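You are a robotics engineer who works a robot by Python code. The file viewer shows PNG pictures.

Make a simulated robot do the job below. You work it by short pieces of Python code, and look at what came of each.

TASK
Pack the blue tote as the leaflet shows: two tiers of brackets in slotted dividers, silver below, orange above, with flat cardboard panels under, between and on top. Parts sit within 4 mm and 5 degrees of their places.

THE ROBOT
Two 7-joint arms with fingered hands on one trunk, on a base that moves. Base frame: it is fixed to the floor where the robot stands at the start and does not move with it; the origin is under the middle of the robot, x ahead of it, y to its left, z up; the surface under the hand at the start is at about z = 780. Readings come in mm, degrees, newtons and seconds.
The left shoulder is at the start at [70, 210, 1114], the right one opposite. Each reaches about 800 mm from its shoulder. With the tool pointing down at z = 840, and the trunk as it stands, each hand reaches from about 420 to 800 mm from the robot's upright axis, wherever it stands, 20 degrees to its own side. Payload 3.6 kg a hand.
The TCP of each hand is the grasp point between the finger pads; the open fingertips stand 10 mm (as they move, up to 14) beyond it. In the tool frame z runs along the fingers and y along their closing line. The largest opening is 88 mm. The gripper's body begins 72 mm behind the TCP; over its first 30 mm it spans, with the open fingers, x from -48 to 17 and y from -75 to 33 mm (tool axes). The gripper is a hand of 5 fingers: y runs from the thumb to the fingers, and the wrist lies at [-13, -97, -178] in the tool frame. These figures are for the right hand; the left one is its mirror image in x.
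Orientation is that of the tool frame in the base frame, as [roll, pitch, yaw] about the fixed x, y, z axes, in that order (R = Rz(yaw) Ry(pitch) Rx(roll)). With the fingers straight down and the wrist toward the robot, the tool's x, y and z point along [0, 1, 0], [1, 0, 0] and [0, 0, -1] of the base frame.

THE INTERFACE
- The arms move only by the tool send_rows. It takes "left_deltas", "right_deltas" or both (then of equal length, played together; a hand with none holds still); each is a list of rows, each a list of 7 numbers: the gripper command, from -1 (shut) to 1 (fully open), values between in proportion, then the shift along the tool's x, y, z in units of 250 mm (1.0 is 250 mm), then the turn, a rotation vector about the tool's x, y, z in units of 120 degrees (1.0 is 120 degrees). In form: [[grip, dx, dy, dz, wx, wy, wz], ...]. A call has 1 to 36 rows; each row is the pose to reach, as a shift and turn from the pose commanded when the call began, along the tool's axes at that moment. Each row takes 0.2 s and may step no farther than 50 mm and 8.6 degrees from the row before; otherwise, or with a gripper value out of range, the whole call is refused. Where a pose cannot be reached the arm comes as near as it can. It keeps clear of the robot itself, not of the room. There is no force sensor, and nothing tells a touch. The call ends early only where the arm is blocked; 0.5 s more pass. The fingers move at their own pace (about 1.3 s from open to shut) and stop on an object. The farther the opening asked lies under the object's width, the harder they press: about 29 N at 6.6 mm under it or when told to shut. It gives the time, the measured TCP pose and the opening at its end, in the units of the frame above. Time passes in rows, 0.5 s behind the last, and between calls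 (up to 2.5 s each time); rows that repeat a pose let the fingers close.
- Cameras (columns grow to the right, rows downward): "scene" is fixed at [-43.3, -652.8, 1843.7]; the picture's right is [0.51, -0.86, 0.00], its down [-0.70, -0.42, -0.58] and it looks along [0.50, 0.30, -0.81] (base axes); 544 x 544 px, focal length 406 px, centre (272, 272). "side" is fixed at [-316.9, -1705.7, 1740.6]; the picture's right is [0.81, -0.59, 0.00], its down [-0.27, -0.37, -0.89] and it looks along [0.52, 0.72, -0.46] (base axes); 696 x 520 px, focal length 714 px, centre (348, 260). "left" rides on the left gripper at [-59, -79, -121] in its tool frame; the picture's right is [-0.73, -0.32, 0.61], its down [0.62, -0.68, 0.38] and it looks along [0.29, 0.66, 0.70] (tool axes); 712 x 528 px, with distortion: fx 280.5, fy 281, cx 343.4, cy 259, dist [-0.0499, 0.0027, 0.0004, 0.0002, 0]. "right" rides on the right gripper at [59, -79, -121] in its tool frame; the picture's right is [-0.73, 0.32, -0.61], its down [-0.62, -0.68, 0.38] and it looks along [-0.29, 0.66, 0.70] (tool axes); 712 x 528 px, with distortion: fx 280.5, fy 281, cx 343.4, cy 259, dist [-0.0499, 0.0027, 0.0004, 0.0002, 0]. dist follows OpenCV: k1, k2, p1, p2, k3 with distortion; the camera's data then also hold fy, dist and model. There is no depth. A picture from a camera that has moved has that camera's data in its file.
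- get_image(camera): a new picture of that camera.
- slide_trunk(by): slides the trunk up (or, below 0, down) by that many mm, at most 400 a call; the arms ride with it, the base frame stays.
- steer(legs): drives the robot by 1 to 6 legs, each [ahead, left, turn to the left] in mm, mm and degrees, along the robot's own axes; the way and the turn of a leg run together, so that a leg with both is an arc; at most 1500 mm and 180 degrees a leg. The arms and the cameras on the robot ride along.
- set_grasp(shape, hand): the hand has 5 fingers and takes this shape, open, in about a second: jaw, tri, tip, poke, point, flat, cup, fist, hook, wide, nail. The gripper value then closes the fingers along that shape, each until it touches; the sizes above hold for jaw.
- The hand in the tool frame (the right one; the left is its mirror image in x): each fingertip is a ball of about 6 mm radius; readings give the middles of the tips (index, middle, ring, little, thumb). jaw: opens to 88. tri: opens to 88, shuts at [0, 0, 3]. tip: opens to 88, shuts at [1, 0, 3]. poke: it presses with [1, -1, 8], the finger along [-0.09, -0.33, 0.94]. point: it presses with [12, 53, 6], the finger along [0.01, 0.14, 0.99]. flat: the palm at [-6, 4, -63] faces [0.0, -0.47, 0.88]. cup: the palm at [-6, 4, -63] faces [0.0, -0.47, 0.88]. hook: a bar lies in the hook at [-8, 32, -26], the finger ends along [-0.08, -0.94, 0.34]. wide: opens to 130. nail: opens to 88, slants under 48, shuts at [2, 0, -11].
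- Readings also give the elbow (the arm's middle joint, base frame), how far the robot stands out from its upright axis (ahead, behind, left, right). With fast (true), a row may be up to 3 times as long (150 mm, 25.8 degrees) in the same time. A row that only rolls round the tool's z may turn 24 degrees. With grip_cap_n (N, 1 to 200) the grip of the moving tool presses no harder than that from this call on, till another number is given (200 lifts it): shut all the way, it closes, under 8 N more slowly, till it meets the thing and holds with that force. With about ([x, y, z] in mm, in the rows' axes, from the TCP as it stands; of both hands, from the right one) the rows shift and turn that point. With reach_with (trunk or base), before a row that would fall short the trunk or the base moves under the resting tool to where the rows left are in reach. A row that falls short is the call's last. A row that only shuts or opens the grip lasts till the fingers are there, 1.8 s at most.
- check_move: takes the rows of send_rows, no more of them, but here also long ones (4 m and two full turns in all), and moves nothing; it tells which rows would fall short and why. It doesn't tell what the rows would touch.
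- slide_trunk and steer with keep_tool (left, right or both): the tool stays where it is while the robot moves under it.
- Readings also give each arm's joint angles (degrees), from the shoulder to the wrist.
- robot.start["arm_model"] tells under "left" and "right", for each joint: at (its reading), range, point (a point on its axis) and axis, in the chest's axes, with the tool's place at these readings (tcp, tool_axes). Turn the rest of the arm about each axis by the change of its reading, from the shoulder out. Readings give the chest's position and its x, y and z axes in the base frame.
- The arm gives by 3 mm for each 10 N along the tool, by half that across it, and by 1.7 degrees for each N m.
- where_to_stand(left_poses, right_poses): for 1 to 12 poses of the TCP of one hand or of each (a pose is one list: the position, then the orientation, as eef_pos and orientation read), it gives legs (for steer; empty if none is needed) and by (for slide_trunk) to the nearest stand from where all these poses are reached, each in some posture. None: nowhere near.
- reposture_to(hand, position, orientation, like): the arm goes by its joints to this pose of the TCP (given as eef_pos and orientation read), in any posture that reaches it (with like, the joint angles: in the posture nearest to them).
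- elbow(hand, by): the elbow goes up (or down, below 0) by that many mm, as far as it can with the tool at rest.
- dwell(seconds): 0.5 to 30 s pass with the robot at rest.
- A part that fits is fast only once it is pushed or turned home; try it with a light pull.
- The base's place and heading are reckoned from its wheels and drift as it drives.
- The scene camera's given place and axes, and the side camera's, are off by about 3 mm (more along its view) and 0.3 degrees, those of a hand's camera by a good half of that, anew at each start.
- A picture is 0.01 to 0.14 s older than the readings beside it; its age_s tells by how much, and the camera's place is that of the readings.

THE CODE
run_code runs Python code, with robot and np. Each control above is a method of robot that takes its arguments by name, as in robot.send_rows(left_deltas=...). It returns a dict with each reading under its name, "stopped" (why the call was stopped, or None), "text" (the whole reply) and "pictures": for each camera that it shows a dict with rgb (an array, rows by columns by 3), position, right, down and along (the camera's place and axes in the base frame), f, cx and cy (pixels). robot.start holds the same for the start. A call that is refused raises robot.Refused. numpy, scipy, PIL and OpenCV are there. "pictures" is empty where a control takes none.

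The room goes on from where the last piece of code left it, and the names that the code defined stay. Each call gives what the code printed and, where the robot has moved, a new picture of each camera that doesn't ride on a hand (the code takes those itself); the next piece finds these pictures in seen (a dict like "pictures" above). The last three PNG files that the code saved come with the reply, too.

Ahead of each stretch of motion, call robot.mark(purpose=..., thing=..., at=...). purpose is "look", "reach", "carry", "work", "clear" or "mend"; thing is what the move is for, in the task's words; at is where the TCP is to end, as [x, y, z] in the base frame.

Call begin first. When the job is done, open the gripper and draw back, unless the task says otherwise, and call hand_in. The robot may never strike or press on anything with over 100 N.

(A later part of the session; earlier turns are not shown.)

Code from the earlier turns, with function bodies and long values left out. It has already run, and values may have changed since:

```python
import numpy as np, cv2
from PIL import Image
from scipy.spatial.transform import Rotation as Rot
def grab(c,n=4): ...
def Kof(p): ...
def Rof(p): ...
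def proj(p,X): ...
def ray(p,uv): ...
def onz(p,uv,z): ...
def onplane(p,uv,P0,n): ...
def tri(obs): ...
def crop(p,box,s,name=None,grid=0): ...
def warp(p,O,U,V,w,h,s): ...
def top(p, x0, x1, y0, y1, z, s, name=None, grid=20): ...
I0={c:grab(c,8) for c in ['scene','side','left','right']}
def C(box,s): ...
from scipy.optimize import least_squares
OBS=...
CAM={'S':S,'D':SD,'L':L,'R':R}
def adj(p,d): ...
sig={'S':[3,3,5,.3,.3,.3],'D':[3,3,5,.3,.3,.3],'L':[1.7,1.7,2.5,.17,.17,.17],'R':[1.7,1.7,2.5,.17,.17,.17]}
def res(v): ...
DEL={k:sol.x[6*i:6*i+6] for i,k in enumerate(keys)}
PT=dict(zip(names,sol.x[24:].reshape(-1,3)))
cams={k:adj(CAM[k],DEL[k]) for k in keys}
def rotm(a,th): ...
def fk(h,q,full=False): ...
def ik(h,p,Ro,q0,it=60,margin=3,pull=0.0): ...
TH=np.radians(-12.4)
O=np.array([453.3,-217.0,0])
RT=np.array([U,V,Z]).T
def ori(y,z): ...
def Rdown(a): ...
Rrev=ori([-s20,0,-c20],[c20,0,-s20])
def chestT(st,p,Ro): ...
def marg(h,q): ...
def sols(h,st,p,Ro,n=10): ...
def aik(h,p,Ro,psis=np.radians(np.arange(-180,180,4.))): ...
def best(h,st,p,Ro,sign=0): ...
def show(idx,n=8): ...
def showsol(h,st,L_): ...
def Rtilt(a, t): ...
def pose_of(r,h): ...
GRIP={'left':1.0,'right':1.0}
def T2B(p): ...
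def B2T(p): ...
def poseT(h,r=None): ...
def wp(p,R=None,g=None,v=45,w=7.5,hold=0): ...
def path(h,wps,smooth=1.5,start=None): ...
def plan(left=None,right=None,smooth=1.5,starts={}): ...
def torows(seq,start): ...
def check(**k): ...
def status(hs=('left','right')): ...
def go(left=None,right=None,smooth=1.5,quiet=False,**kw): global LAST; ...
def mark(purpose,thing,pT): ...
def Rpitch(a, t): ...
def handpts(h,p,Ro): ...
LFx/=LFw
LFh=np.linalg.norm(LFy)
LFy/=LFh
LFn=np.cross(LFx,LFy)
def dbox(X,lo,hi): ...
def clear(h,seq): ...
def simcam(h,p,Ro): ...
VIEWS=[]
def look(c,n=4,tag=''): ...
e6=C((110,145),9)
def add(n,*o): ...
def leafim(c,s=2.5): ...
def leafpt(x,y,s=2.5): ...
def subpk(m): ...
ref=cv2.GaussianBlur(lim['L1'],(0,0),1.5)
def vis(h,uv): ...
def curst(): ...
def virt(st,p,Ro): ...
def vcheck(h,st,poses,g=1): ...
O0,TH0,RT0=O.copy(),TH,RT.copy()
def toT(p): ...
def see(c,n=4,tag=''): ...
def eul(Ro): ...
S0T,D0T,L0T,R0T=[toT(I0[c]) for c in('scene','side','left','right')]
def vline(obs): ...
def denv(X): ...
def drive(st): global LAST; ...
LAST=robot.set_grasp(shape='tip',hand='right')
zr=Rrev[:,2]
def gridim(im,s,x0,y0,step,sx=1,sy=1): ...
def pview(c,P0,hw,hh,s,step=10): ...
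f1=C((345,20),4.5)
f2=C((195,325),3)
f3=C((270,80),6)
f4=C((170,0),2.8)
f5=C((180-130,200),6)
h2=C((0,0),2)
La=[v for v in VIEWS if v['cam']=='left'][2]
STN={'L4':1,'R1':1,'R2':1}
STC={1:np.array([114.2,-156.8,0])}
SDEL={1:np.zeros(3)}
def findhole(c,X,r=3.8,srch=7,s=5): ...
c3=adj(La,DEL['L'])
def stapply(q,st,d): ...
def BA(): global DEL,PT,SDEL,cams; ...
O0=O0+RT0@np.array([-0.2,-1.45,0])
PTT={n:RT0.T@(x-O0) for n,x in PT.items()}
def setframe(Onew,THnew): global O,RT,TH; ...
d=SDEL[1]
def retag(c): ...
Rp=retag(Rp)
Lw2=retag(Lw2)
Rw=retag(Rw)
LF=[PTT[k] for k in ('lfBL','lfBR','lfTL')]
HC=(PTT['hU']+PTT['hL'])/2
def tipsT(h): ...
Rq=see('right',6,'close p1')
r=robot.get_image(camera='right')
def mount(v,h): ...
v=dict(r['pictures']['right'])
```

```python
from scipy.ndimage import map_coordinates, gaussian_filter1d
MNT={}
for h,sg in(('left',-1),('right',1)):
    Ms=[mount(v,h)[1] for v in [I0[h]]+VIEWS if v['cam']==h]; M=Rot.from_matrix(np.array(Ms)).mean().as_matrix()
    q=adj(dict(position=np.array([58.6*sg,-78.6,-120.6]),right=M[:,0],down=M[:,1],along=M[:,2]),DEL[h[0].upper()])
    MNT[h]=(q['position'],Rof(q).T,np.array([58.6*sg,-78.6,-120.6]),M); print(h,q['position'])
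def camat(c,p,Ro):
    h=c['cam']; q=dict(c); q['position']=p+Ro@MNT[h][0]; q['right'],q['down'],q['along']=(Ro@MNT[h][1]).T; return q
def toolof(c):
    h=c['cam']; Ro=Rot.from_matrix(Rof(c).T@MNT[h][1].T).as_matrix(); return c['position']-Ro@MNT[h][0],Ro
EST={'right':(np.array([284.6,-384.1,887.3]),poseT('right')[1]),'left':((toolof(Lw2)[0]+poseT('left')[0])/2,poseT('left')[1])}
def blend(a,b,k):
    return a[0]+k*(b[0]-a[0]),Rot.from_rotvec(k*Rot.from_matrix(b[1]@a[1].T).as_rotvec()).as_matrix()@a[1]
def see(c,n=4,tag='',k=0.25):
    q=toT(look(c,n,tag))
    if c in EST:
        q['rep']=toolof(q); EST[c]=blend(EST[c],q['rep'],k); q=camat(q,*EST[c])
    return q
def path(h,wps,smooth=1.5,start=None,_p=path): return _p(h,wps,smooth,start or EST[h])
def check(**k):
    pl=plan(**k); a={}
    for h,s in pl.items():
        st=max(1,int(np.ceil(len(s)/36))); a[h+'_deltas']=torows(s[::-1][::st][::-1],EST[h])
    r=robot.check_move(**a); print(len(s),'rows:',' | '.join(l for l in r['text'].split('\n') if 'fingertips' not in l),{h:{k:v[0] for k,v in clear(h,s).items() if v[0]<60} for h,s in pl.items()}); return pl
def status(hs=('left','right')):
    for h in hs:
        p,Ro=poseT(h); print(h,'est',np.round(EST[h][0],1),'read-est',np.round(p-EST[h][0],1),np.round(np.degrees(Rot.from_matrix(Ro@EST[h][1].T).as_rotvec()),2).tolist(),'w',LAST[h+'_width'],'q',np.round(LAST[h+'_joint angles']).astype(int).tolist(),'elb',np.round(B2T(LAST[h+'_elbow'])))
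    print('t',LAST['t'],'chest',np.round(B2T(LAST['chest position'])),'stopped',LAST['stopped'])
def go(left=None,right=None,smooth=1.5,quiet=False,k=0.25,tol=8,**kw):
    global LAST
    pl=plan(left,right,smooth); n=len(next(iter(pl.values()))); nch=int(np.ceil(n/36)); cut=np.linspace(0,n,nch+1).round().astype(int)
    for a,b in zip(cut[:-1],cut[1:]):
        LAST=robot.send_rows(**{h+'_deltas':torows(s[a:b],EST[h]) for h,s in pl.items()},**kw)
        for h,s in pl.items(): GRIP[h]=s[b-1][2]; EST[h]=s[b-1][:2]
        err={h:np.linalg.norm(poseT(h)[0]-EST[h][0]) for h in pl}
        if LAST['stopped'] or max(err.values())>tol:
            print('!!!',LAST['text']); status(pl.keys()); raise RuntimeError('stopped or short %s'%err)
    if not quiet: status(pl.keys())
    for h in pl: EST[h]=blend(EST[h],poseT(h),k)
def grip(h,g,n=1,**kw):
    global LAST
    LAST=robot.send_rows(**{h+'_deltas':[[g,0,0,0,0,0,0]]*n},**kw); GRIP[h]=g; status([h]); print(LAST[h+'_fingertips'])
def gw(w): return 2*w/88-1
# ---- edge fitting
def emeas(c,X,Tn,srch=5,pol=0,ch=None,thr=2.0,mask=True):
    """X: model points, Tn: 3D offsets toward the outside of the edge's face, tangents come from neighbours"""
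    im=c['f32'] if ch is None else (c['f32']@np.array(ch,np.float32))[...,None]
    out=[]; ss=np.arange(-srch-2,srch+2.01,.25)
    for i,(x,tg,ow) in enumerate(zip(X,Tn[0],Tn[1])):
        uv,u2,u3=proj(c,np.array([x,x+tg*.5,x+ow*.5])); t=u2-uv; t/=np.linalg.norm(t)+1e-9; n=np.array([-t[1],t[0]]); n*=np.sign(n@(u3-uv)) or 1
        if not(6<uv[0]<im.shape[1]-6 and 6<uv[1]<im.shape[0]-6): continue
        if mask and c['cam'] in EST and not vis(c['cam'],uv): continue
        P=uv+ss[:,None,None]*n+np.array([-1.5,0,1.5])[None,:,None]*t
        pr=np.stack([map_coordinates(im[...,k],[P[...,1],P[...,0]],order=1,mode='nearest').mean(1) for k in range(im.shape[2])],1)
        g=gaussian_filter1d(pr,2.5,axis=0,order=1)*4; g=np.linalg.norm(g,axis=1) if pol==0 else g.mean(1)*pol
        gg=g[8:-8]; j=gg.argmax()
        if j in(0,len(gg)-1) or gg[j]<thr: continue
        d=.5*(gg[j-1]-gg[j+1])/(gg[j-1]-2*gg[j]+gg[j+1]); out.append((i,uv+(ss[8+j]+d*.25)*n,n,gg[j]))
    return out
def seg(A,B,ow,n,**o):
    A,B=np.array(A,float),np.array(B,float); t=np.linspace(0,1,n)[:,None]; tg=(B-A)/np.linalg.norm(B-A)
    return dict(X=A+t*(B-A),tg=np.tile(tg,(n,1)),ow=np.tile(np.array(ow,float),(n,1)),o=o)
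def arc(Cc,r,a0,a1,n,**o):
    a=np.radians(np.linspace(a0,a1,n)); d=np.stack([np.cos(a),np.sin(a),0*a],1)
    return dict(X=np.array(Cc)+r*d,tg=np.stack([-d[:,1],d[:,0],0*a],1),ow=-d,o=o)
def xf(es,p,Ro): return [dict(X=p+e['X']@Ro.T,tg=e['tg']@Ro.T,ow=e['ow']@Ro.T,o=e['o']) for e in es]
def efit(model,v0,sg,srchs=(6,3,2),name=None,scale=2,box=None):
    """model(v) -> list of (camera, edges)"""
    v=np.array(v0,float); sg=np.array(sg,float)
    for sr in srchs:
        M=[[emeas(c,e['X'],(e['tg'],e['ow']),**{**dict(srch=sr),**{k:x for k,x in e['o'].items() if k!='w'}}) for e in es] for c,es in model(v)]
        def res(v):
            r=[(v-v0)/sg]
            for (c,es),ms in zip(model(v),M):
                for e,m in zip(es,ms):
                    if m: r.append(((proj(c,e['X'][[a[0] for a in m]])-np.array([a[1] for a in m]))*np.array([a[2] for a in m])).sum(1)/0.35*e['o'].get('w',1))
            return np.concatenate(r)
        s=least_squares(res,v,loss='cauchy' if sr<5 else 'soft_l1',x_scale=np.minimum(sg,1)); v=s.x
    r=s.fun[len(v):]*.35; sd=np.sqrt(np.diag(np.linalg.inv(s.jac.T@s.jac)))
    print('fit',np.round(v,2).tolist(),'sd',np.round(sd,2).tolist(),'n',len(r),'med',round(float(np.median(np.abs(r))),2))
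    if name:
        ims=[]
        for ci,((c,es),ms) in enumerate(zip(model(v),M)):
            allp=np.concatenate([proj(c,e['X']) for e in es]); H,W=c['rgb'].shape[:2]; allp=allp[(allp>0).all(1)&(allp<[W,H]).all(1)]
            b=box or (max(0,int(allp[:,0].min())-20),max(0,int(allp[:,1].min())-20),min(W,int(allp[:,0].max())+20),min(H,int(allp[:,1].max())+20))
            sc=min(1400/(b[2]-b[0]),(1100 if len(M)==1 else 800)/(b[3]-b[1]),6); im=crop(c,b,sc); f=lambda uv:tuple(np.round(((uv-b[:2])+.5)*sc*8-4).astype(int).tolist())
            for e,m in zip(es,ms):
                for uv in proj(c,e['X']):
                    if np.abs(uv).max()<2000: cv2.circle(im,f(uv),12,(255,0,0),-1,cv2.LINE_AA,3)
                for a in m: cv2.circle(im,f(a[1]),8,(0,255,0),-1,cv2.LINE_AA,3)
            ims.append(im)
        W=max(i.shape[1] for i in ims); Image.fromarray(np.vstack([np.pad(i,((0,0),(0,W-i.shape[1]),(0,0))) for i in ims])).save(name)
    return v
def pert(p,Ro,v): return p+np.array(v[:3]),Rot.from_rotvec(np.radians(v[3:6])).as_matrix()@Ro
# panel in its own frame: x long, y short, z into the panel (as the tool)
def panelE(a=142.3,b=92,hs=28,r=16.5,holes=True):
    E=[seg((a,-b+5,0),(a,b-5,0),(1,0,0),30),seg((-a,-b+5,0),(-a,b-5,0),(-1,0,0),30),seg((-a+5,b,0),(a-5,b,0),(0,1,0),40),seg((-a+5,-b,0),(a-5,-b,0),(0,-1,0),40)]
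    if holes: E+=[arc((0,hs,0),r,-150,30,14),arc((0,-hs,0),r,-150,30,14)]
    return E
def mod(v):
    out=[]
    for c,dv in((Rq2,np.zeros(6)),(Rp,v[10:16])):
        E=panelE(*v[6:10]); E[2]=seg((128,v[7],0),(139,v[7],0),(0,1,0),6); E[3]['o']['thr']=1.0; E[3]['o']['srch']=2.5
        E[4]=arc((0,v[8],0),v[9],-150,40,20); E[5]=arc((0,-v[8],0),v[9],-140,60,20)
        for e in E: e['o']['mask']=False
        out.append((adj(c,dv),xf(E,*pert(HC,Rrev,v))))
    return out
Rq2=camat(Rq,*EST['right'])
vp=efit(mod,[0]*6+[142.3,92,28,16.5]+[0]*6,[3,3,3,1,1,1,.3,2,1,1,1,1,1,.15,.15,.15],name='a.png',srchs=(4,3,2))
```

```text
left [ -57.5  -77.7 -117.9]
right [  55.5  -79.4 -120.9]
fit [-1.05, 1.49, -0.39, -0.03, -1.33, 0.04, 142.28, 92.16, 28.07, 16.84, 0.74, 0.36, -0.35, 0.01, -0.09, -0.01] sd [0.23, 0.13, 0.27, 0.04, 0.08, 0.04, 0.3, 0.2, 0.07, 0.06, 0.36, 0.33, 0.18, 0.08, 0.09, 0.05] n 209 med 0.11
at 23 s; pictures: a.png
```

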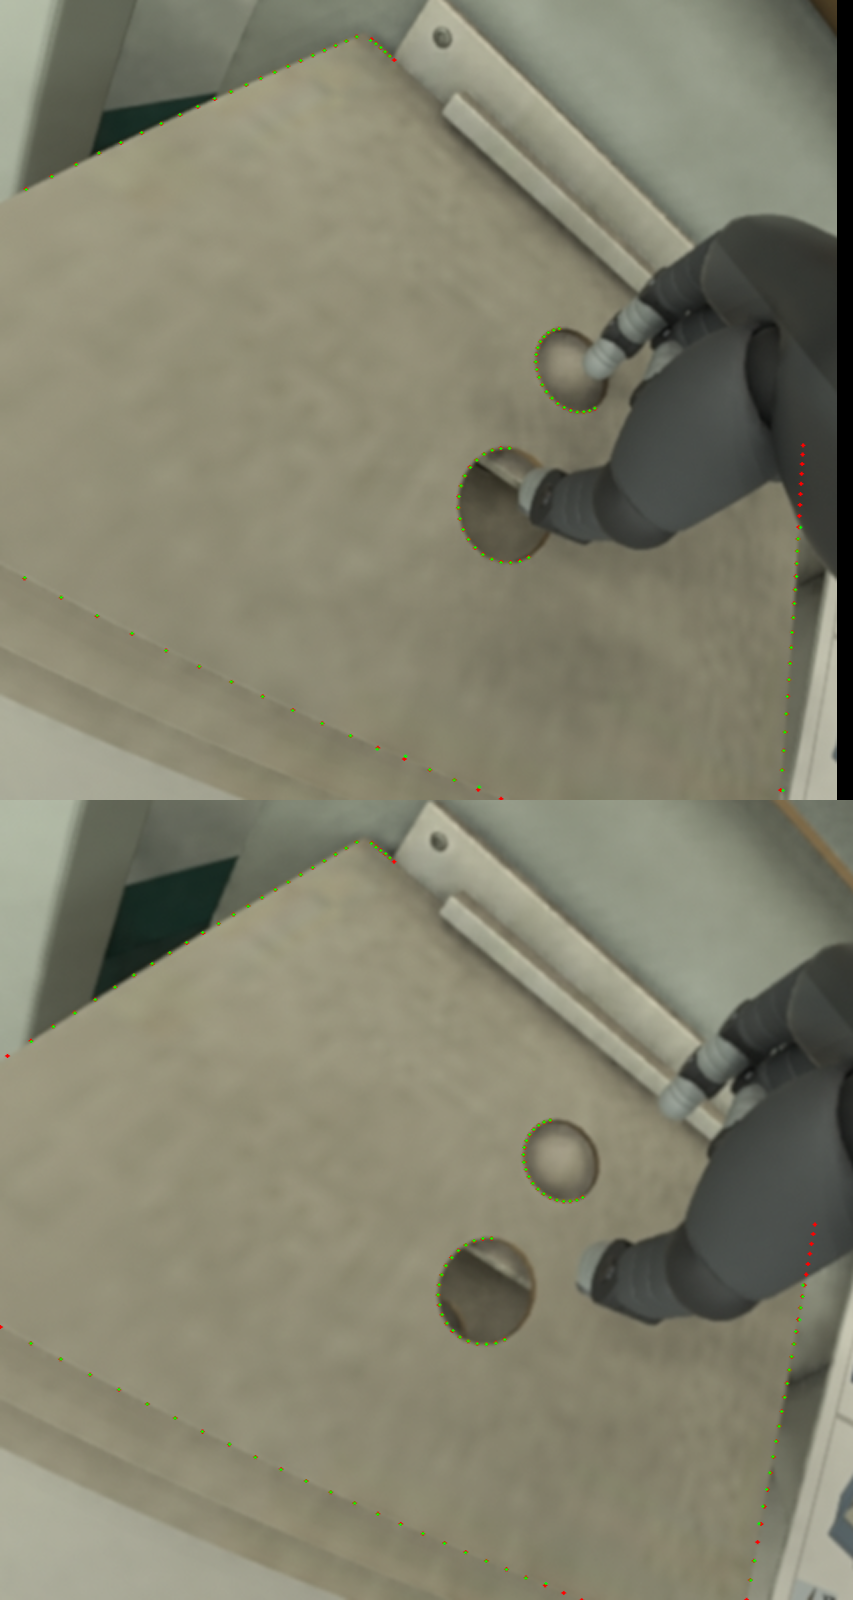

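```python
Pp,Rpn=pert(HC,Rrev,vp); zr1=Rpn[:,2]; up1=-Rpn[:,1]
tgt=Pp-3.8*zr1+0.3*Rpn[:,0]
go(right=[wp(tgt,Rpn,v=7)],k=0); print(LAST['right_fingertips'])
grip('right',-1,grip_cap_n=18)
Rg=see('right',4,'gripped',k=0); print('rep-est',Rpn.T@(Rg['rep'][0]-EST['right'][0]))
mark('carry','first cardboard panel',(0,0,796))
go(right=[wp(tgt+25*up1-1.5*zr1,Rpn,v=8)],k=0); print(LAST['right_fingertips'])
Rl1=see('right',4,'lifted')
Image.fromarray(np.hstack([crop(Rg,(230,230,400,410),4),crop(Rl1,(230,230,400,410),4)])).save('b.png')
Image.fromarray(Rl1['rgb']).save('a.png')
```

```text
right est [ 301.1 -383.6  879.6] read-est [0.1 0.2 1.4] [0.03, -0.17, 0.16] w 38.0 q [48, 54, -97, 56, 48, -12, -124] elb [ -40. -400. 1240.]
t 25.7 chest [-345.  -13. 1380.] stopped None
[[-0.6, 24.2, 2.8], [-6.5, -3.3, -40.6], [-21.2, -6.1, -46.5], [-30.6, -7.2, -52.1], [-0.1, -24.7, 2.0]]
right est [ 301.1 -383.6  879.6] read-est [-0.4  0.4  1.2] [0.13, -0.06, 0.26] w 13.9 q [48, 54, -97, 56, 48, -12, -124] elb [ -40. -400. 1240.]
t 27.5 chest [-345.  -13. 1380.] stopped None
[[1.6, 10.5, 3.1], [-8.3, -3.2, -43.5], [-20.5, -6.6, -49.5], [-31.1, -6.8, -53.6], [0.8, -8.2, 0.5]]
rep-est [-0.3  1.4  0.5]
right est [ 307.7 -383.6  903.8] read-est [-0.1 -0.1  0.4] [0.03, -0.17, 0.06] w 0.2 q [54, 57, -102, 62, 48, -14, -122] elb [ -35. -409. 1262.]
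t 29.4 chest [-345.  -13. 1377.] stopped None
[[2.7, 1.2, 3.5], [-6.4, -3.2, -40.9], [-21.0, -5.6, -47.7], [-31.3, -6.9, -53.0], [0.5, -5.7, 2.8]]
at 29 s; pictures: scene, side, b.png, a.png
```

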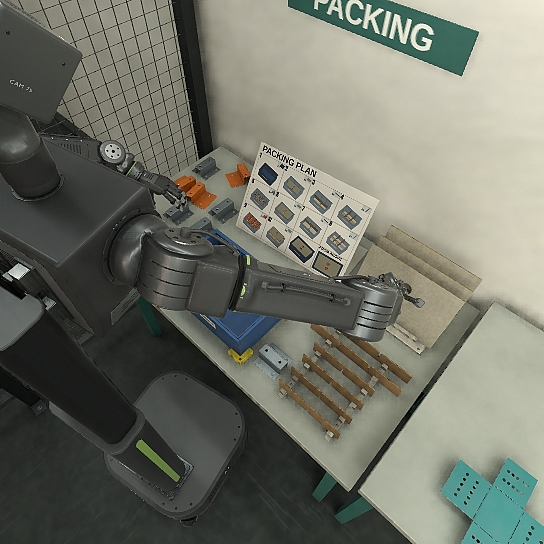

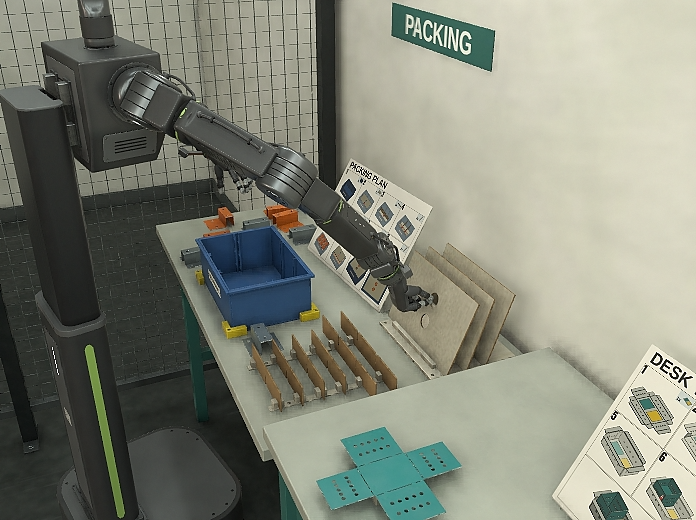

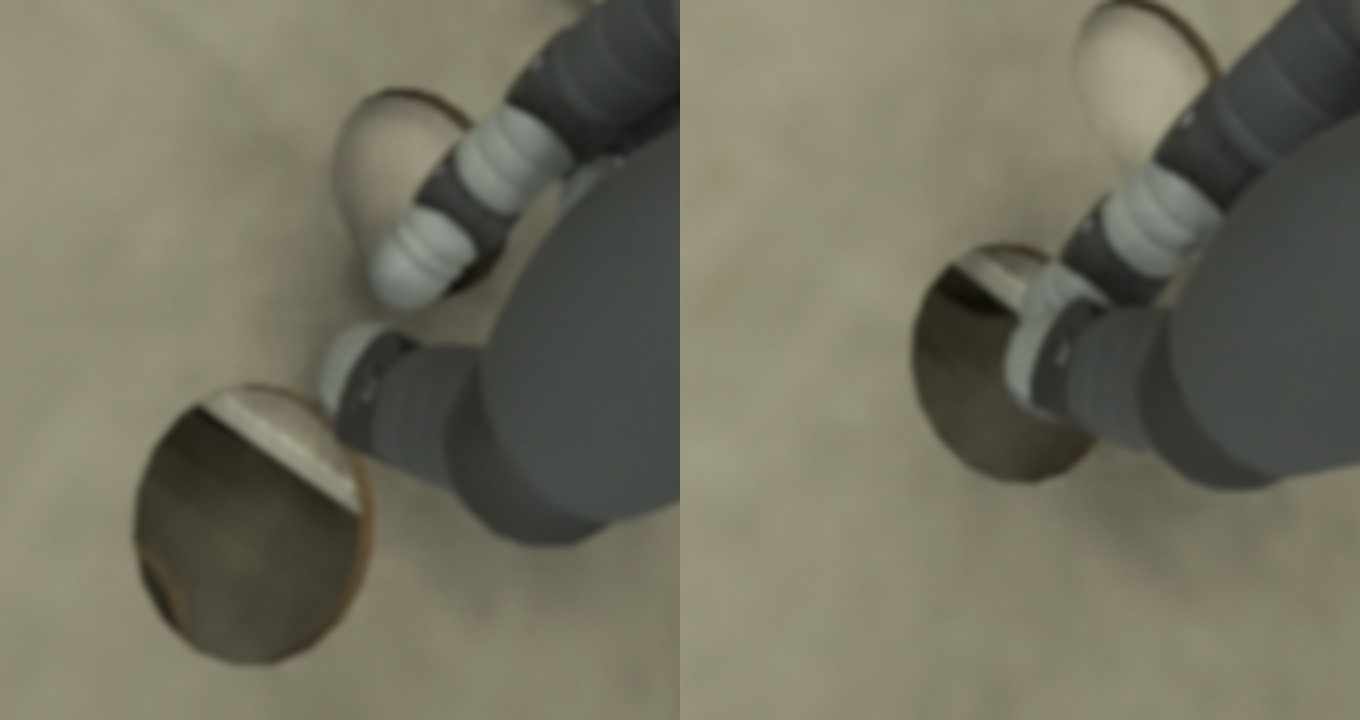

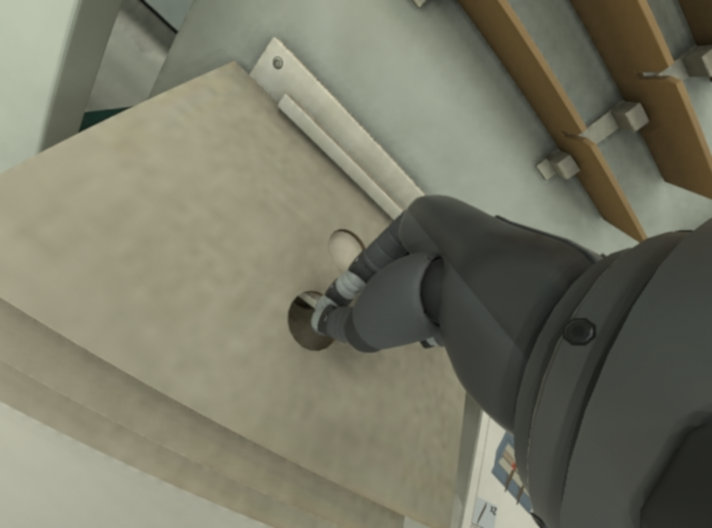

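```python
def fitpanel(c,p0,R0,name=None,sg=[3,3,3,1.5,1.5,1.5],inrack=True,srchs=(5,3,2)):
    def mod(v):
        E=panelE(142,92,28,16.8)
        if inrack: E[2]=seg((128,92,0),(139,92,0),(0,1,0),6); E[3]['o']['thr']=1.0; E[3]['o']['srch']=2.5
        E[4]=arc((0,28,0),16.8,-20,60,10,mask=False); E[5]=arc((0,-28,0),16.8,-140,30,20,mask=False)
        return [(c,xf(E,*pert(p0,R0,v)))]
    return pert(p0,R0,efit(mod,[0]*6,sg,name=name,srchs=srchs))
for c in (Rq2,Rg,Rl1):
    pp,RR=fitpanel(c,Pp,Rpn,'a.png' if c is Rg else None); t,Rt=toolof(c); print('panel in tool',Rt.T@(pp-t),np.degrees(Rot.from_matrix(Rt.T@RR).as_rotvec()))
    if c is Rg: Pg,RRg=pp,RR
im=[]
for dz in (0,3):
    im.append(gridim(warp(Rg,Pg+RRg@[-30,-55,dz],RRg[:,0],RRg[:,1],60,110,10),10,-30,-55,5))
Image.fromarray(np.hstack(im)).save('b.png')
```

```text
fit [-0.2, -0.1, 0.24, 0.02, 0.03, -0.01] sd [0.05, 0.05, 0.04, 0.04, 0.08, 0.04] n 88 med 0.12
panel in tool [-0.7  1.3 21.7] [1.2 0.2 0. ]
fit [2.21, -1.18, 0.47, 0.3, 3.19, 1.28] sd [0.34, 0.13, 0.13, 0.1, 0.1, 0.19] n 54 med 0.11
panel in tool [ 0.9 -1.1  5.7] [-3.2 -1.3 -0.1]
fit [0.94, -0.75, 1.01, 0.62, 3.49, 1.81] sd [0.12, 0.1, 0.06, 0.04, 0.09, 0.08] n 80 med 0.11
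panel in tool [ 0.5 23.6  5.9] [-3.5 -1.9  0. ]
at 29 s; pictures: a.png, b.png
```

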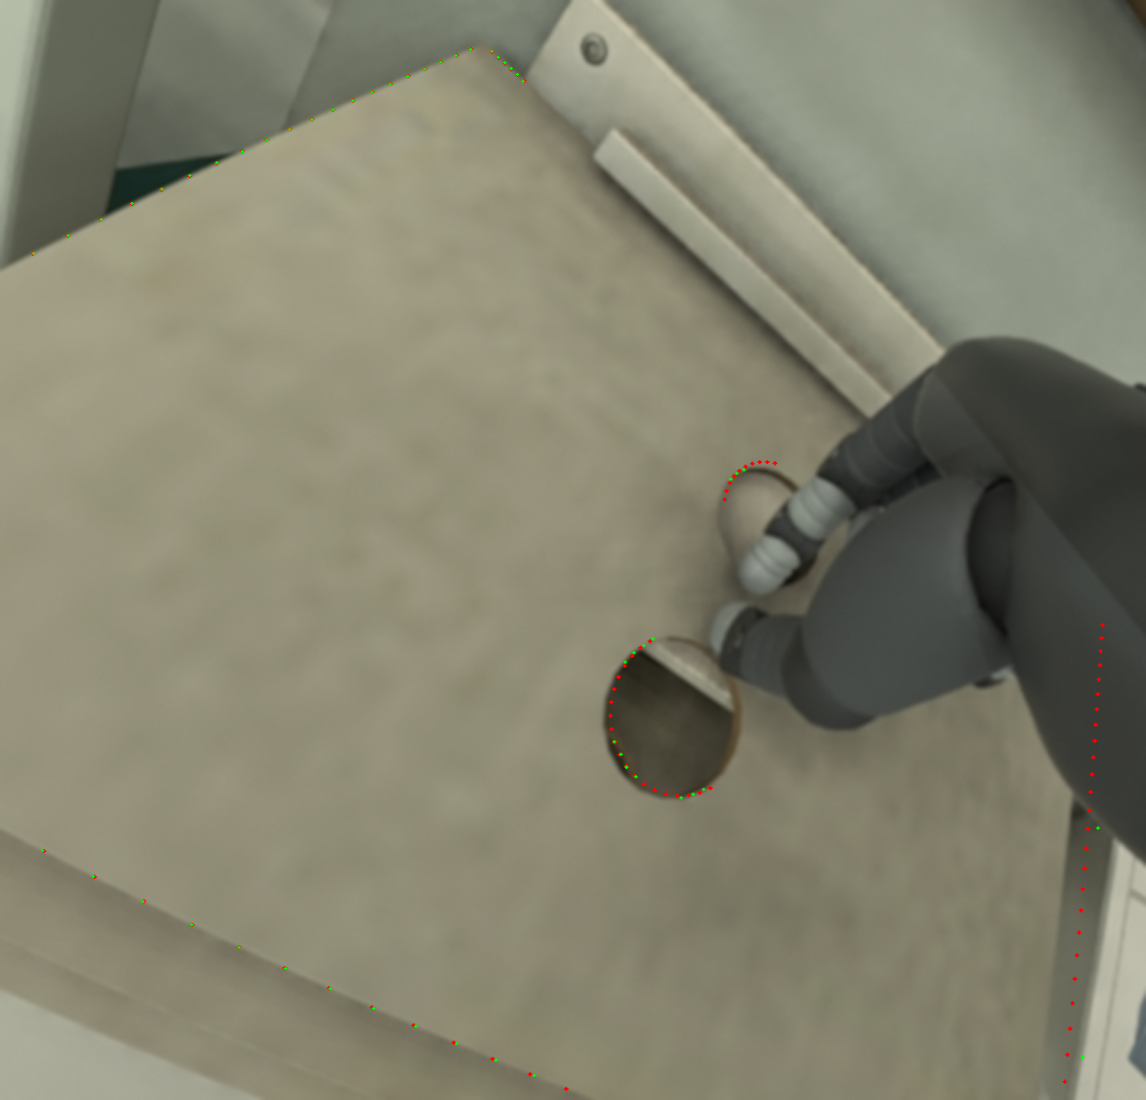

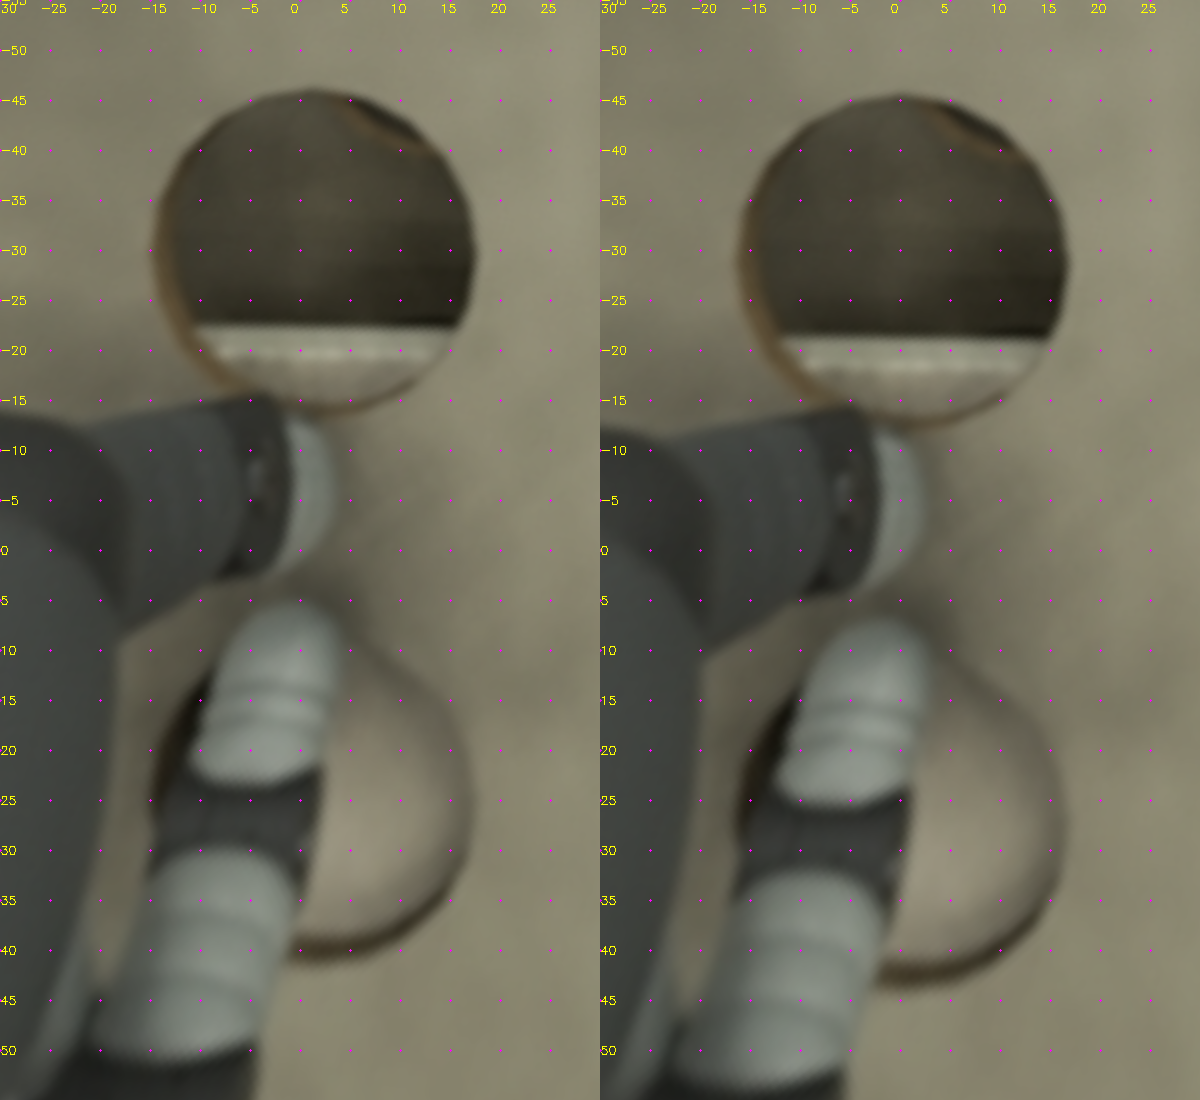

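```python
p1,R1=pert(Pp,Rpn,[4,0,-1,0,3.5,0])
for c in (Rg,Rl1):
    pp,RR=fitpanel(c,p1,R1,'a.png' if c is Rl1 else None,srchs=(9,5,3,2)); t,Rt=toolof(c); print('panel in tool',Rt.T@(pp-t),np.degrees(Rot.from_matrix(Rt.T@RR).as_rotvec()),'T',pp,'lean',np.degrees(np.arcsin(-RR[2,2])))
Pn,Rn=pp,RR
Lx=see('left',6,k=0); Dx=see('side',6)
Image.fromarray(np.vstack([np.hstack([crop(Lw2,(270,80,400,195),5),crop(Lx,(270,80,400,195),5)]),np.hstack([crop(D0T,(390,275,520,390),5),crop(Dx,(390,275,520,390),5)])])).save('b.png')
crop(Rl1,(200,20,430,260),5,'c.png',20)
```

```text
fit [1.56, -0.97, 0.69, -0.1, -0.13, -0.13] sd [0.05, 0.05, 0.04, 0.04, 0.07, 0.03] n 81 med 0.09
panel in tool [ 0.7 -1.5  9.2] [-3.4  0.2 -0. ] T [ 310.3 -384.2  878.1] lean 22.031797209594096
fit [0.92, -0.25, 0.29, -0.15, -0.2, -0.07] sd [0.05, 0.06, 0.04, 0.03, 0.08, 0.04] n 104 med 0.1
panel in tool [-0.  23.9 10.2] [-3.3  0.1 -0.1] T [ 309.7 -383.5  877.7] lean 21.968818304740946
at 29 s; pictures: a.png, b.png, c.png
```

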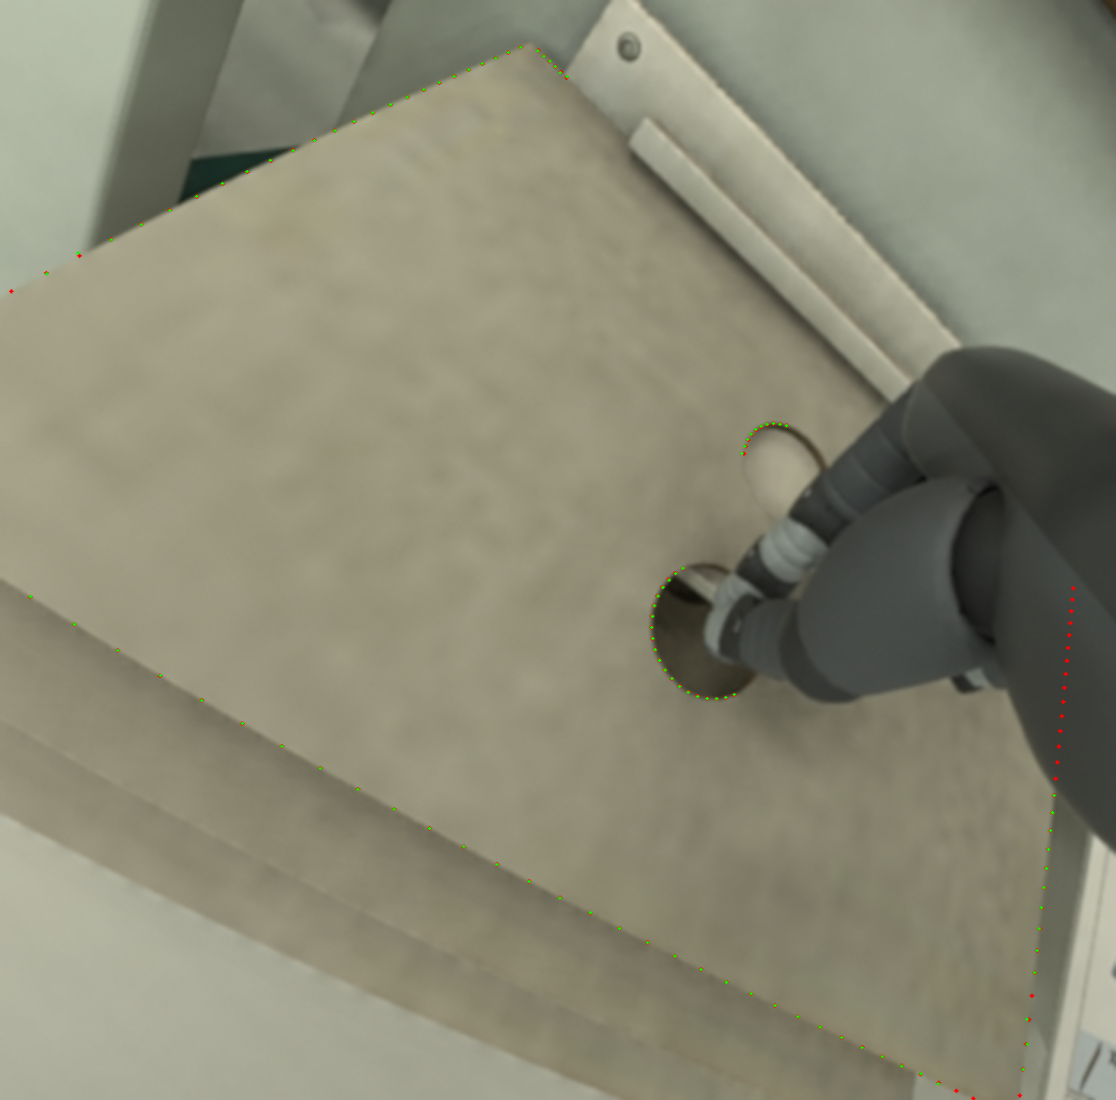

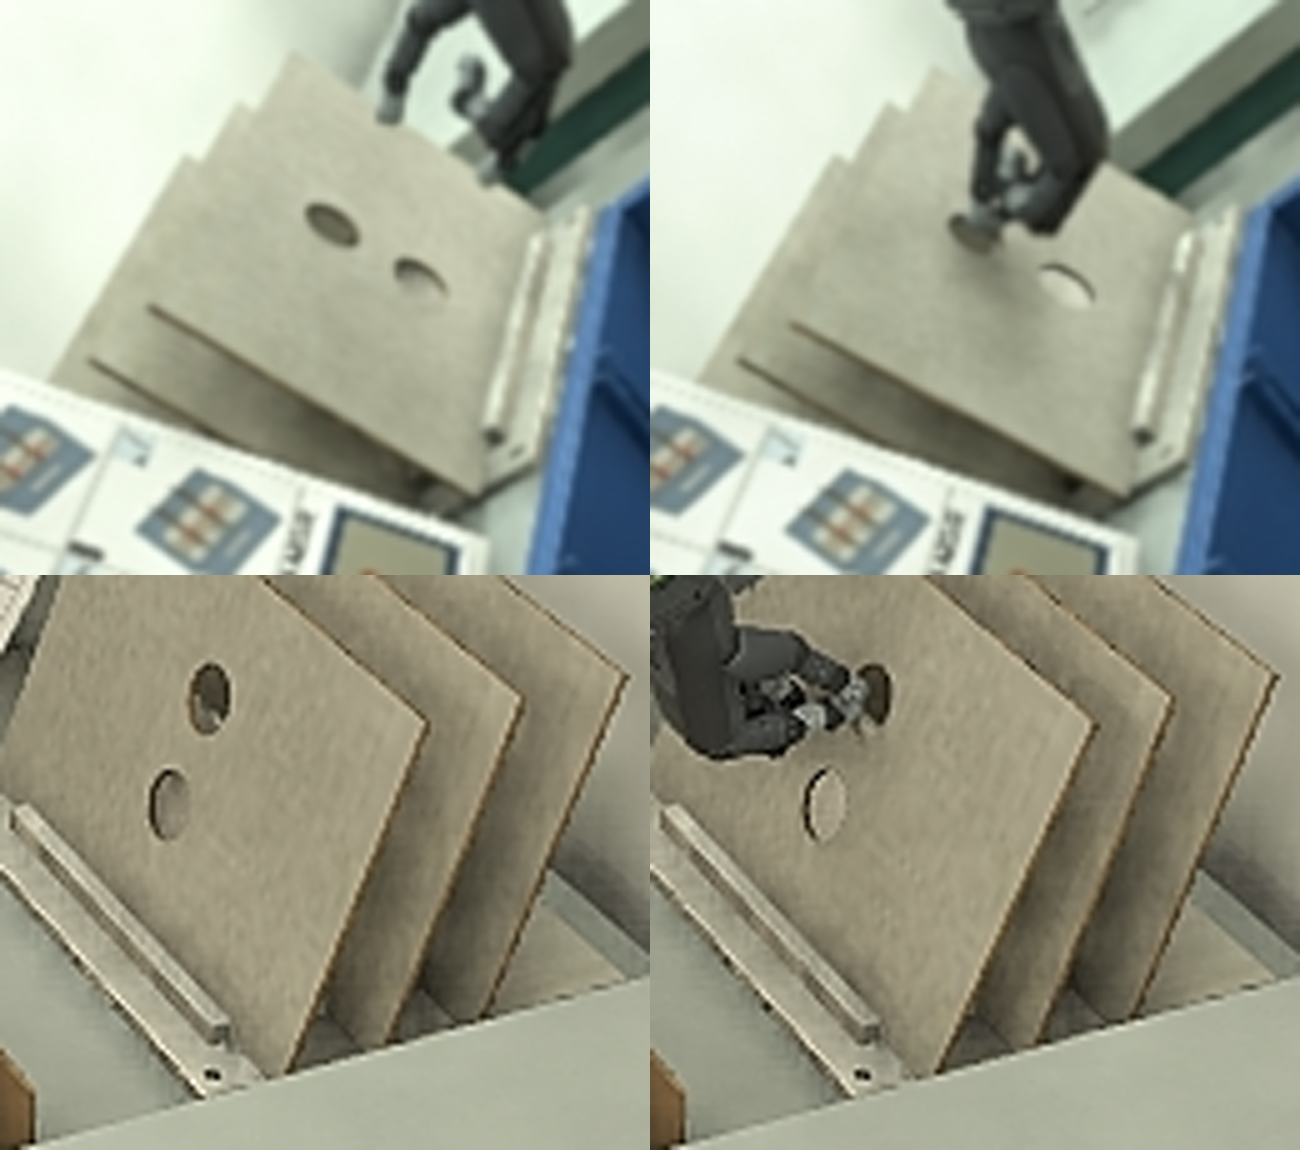

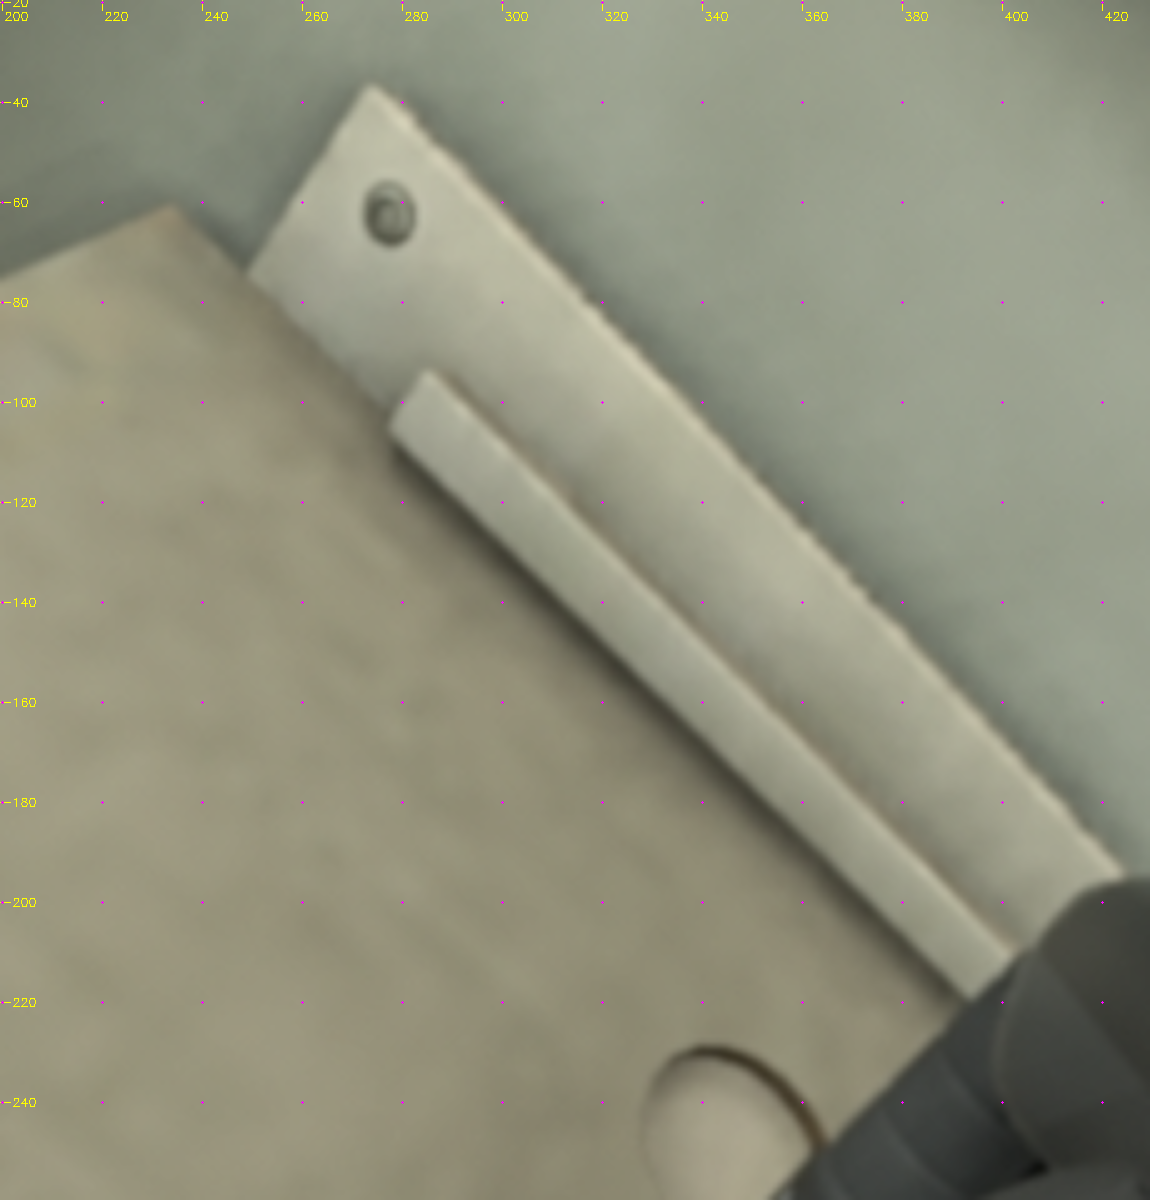

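```python
zr1=Rn[:,2]; up1=-Rn[:,1]
mark('mend','first cardboard panel',Pn-22*zr1)
go(right=[wp(EST['right'][0]-8*zr1,v=12),wp(Pn-22*zr1,Rn,v=15)])
LAST=robot.set_grasp(shape='nail',hand='right'); GRIP['right']=1; print(LAST['right_fingertips'],LAST['right_width'])
go(right=[wp(Pn-17*zr1,Rn,g=gw(33),v=1.5)]); print(LAST['right_fingertips'],LAST['right_width'])
Rn1=see('right',6,'nail')
pp,RR=fitpanel(Rn1,Pn,Rn); t,Rt=toolof(Rn1); print('panel in tool',Rt.T@(pp-t),np.degrees(Rot.from_matrix(Rt.T@RR).as_rotvec()))
crop(Rn1,(230,210,450,410),5,'a.png',10)
Lx=see('left',6,k=0); Dx=see('side',6)
Image.fromarray(np.hstack([crop(Lx,(300,70,400,170),7),crop(Dx,(370,255,470,355),7)])).save('b.png')
```

```text
right est [ 289.3 -383.5  885.9] read-est [-2.9  0.6  0.2] [-0.03, -0.07, 0.23] w 0.2 q [54, 57, -105, 63, 52, -15, -124] elb [ -34. -406. 1262.]
t 30.8 chest [-345.  -13. 1377.] stopped None
[[0.2, 45.2, 2.9], [-7.0, -2.8, -39.7], [-21.3, -5.7, -47.2], [-31.5, -7.9, -51.8], [-0.1, -46.0, 3.1]] 78.8
right est [ 293.9 -383.5  884.1] read-est [-0.2 -0.3  1.2] [-0.03, -0.07, 0.23] w 33.6 q [55, 56, -107, 60, 56, -14, -127] elb [ -30. -402. 1262.]
t 34.8 chest [-345.  -13. 1377.] stopped None
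[[1.2, 23.0, -11.1], [-7.0, -2.8, -39.7], [-20.9, -6.1, -46.9], [-29.2, -6.8, -51.0], [0.7, -23.9, -12.1]] 33.6
fit [0.23, 0.64, 0.02, 0.01, -0.11, -0.03] sd [0.05, 0.06, 0.04, 0.04, 0.07, 0.04] n 86 med 0.12
panel in tool [-0.5 -0.  17.1] [0.1 0.1 0.1]
at 35 s; pictures: scene, side, a.png, b.png
```

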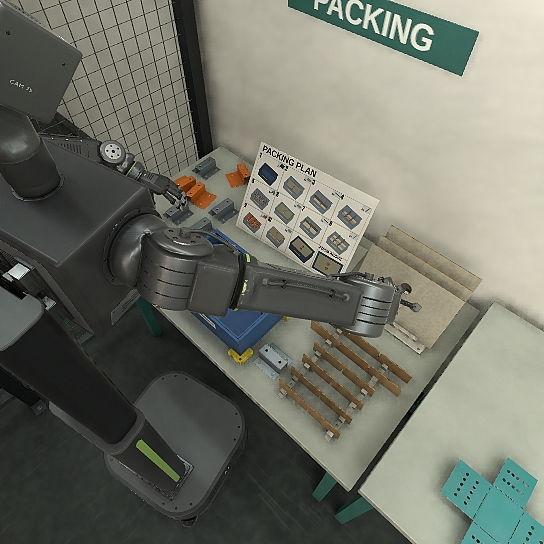

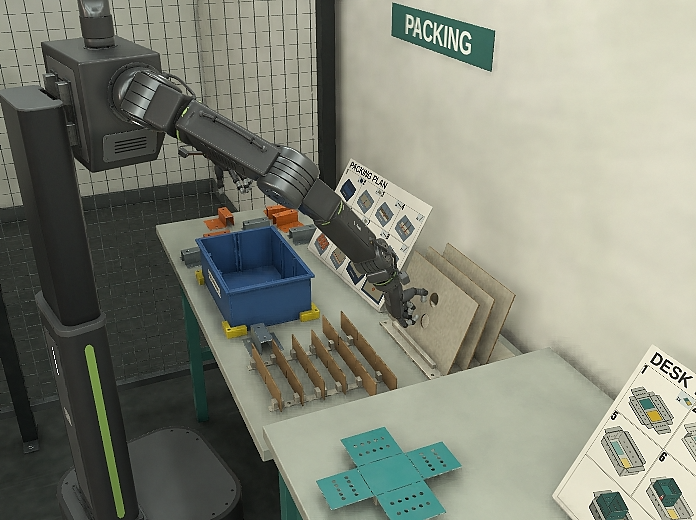

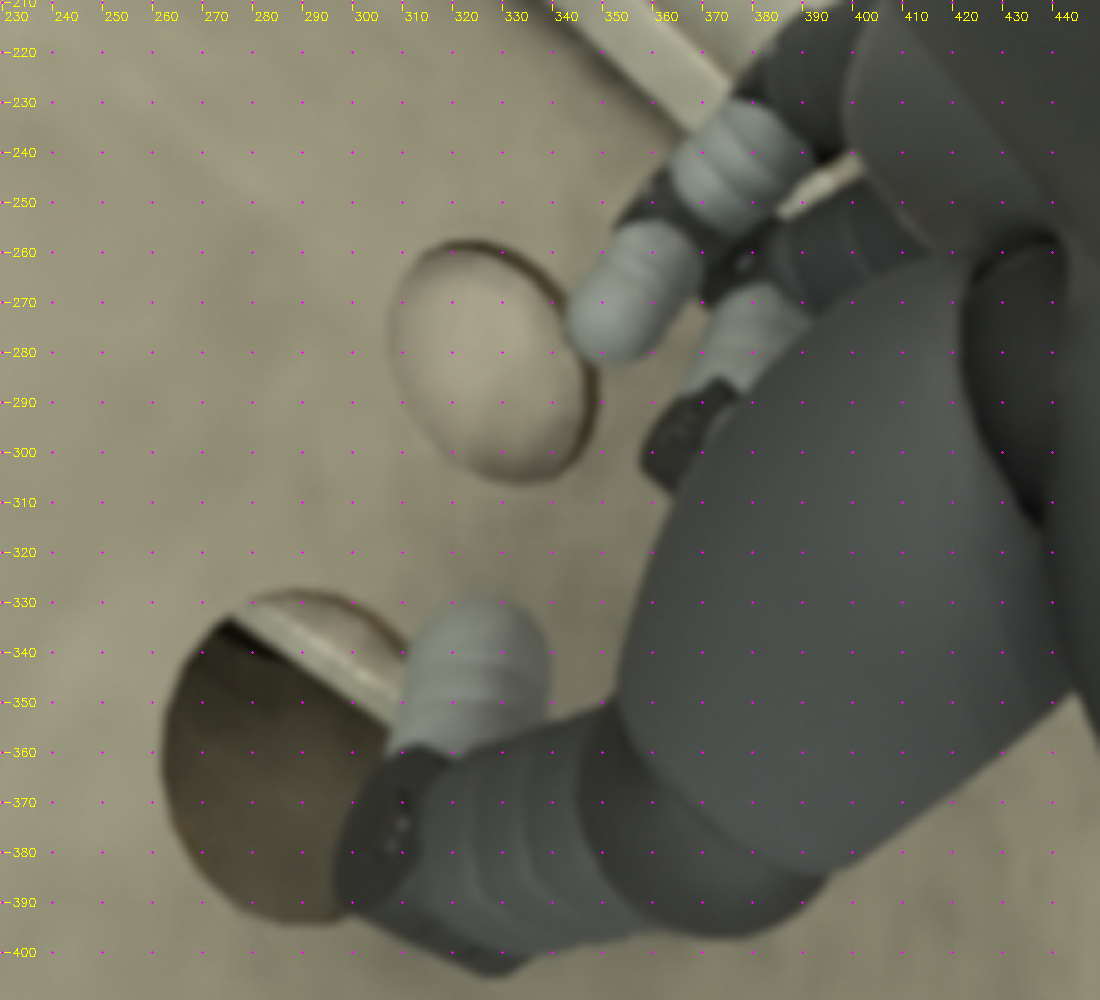

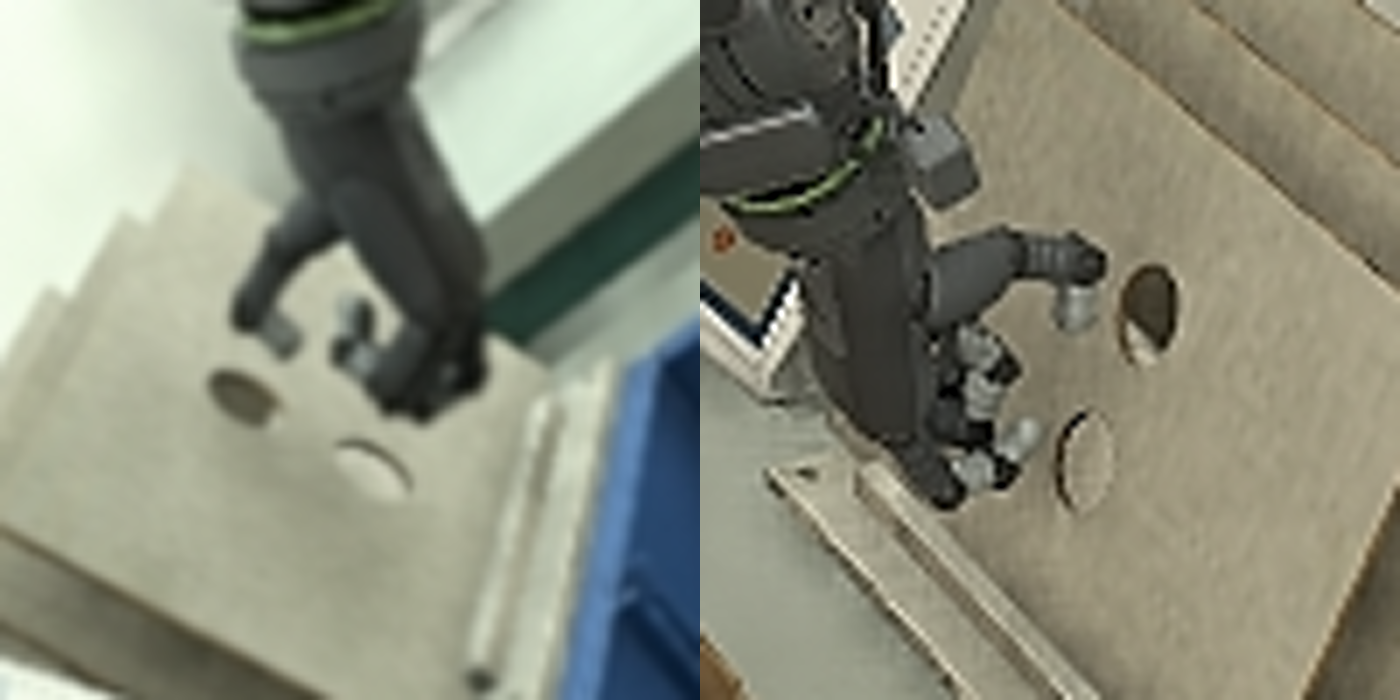

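```python
Pn,Rn=pp,RR; zr1=Rn[:,2]; up1=-Rn[:,1]
tgt=Pn+11.3*zr1-1.0*up1-0.8*Rn[:,0]
mark('reach','first cardboard panel',tgt)
go(right=[wp(tgt-10*zr1,Rn,g=gw(30),v=8),wp(tgt,v=4)],k=0); print(LAST['right_fingertips'])
Ra=see('right',3,'nail in',k=0)
grip('right',-1,grip_cap_n=6)
Rg=see('right',4,'nail shut',k=0)
for c in (Ra,Rg):
    pp,RR=fitpanel(c,Pn,Rn,srchs=(9,5,3,2)); t,Rt=toolof(c); print('panel in tool',Rt.T@(pp-t),np.degrees(Rot.from_matrix(Rt.T@RR).as_rotvec()))
Image.fromarray(np.hstack([crop(Ra,(250,230,420,420),4),crop(Rg,(250,230,420,420),4)])).save('b.png')
```

```text
right est [ 320.  -382.1  872.6] read-est [-2.9 -0.8 -0.2] [-0.03, 0.24, -0.24] w 29.8 q [57, 48, -112, 46, 87, -11, -152] elb [ -11. -368. 1244.]
t 36.6 chest [-345.  -13. 1379.] stopped None
[[0.9, 20.5, -10.6], [-6.7, -3.4, -38.5], [-20.9, -6.1, -46.9], [-30.9, -6.8, -52.7], [0.8, -22.1, -10.5]]
right est [ 320.  -382.1  872.6] read-est [-2.6 -0.7 -0.4] [0.07, 0.44, -0.24] w 23.1 q [57, 48, -112, 46, 87, -11, -152] elb [ -11. -368. 1244.]
t 37.4 chest [-345.  -13. 1379.] stopped None
[[2.5, 13.9, -10.2], [-6.7, -3.4, -38.5], [-20.9, -6.1, -46.9], [-30.9, -6.8, -52.7], [0.8, -22.1, -10.5]]
fit [1.87, 0.12, 0.44, -0.01, -0.29, 0.33] sd [0.04, 0.05, 0.05, 0.04, 0.07, 0.03] n 71 med 0.1
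panel in tool [ 0.7 -2.1 -9.7] [ 0.3 -0.3 -0.1]
fit [2.56, 0.15, 2.71, -0.58, -0.17, 0.63] sd [0.04, 0.05, 0.04, 0.04, 0.07, 0.03] n 70 med 0.09
panel in tool [ 0.7 -4.5 -9.9] [ 0.2 -0.4 -0.8]
at 37 s; pictures: scene, side, b.png
```

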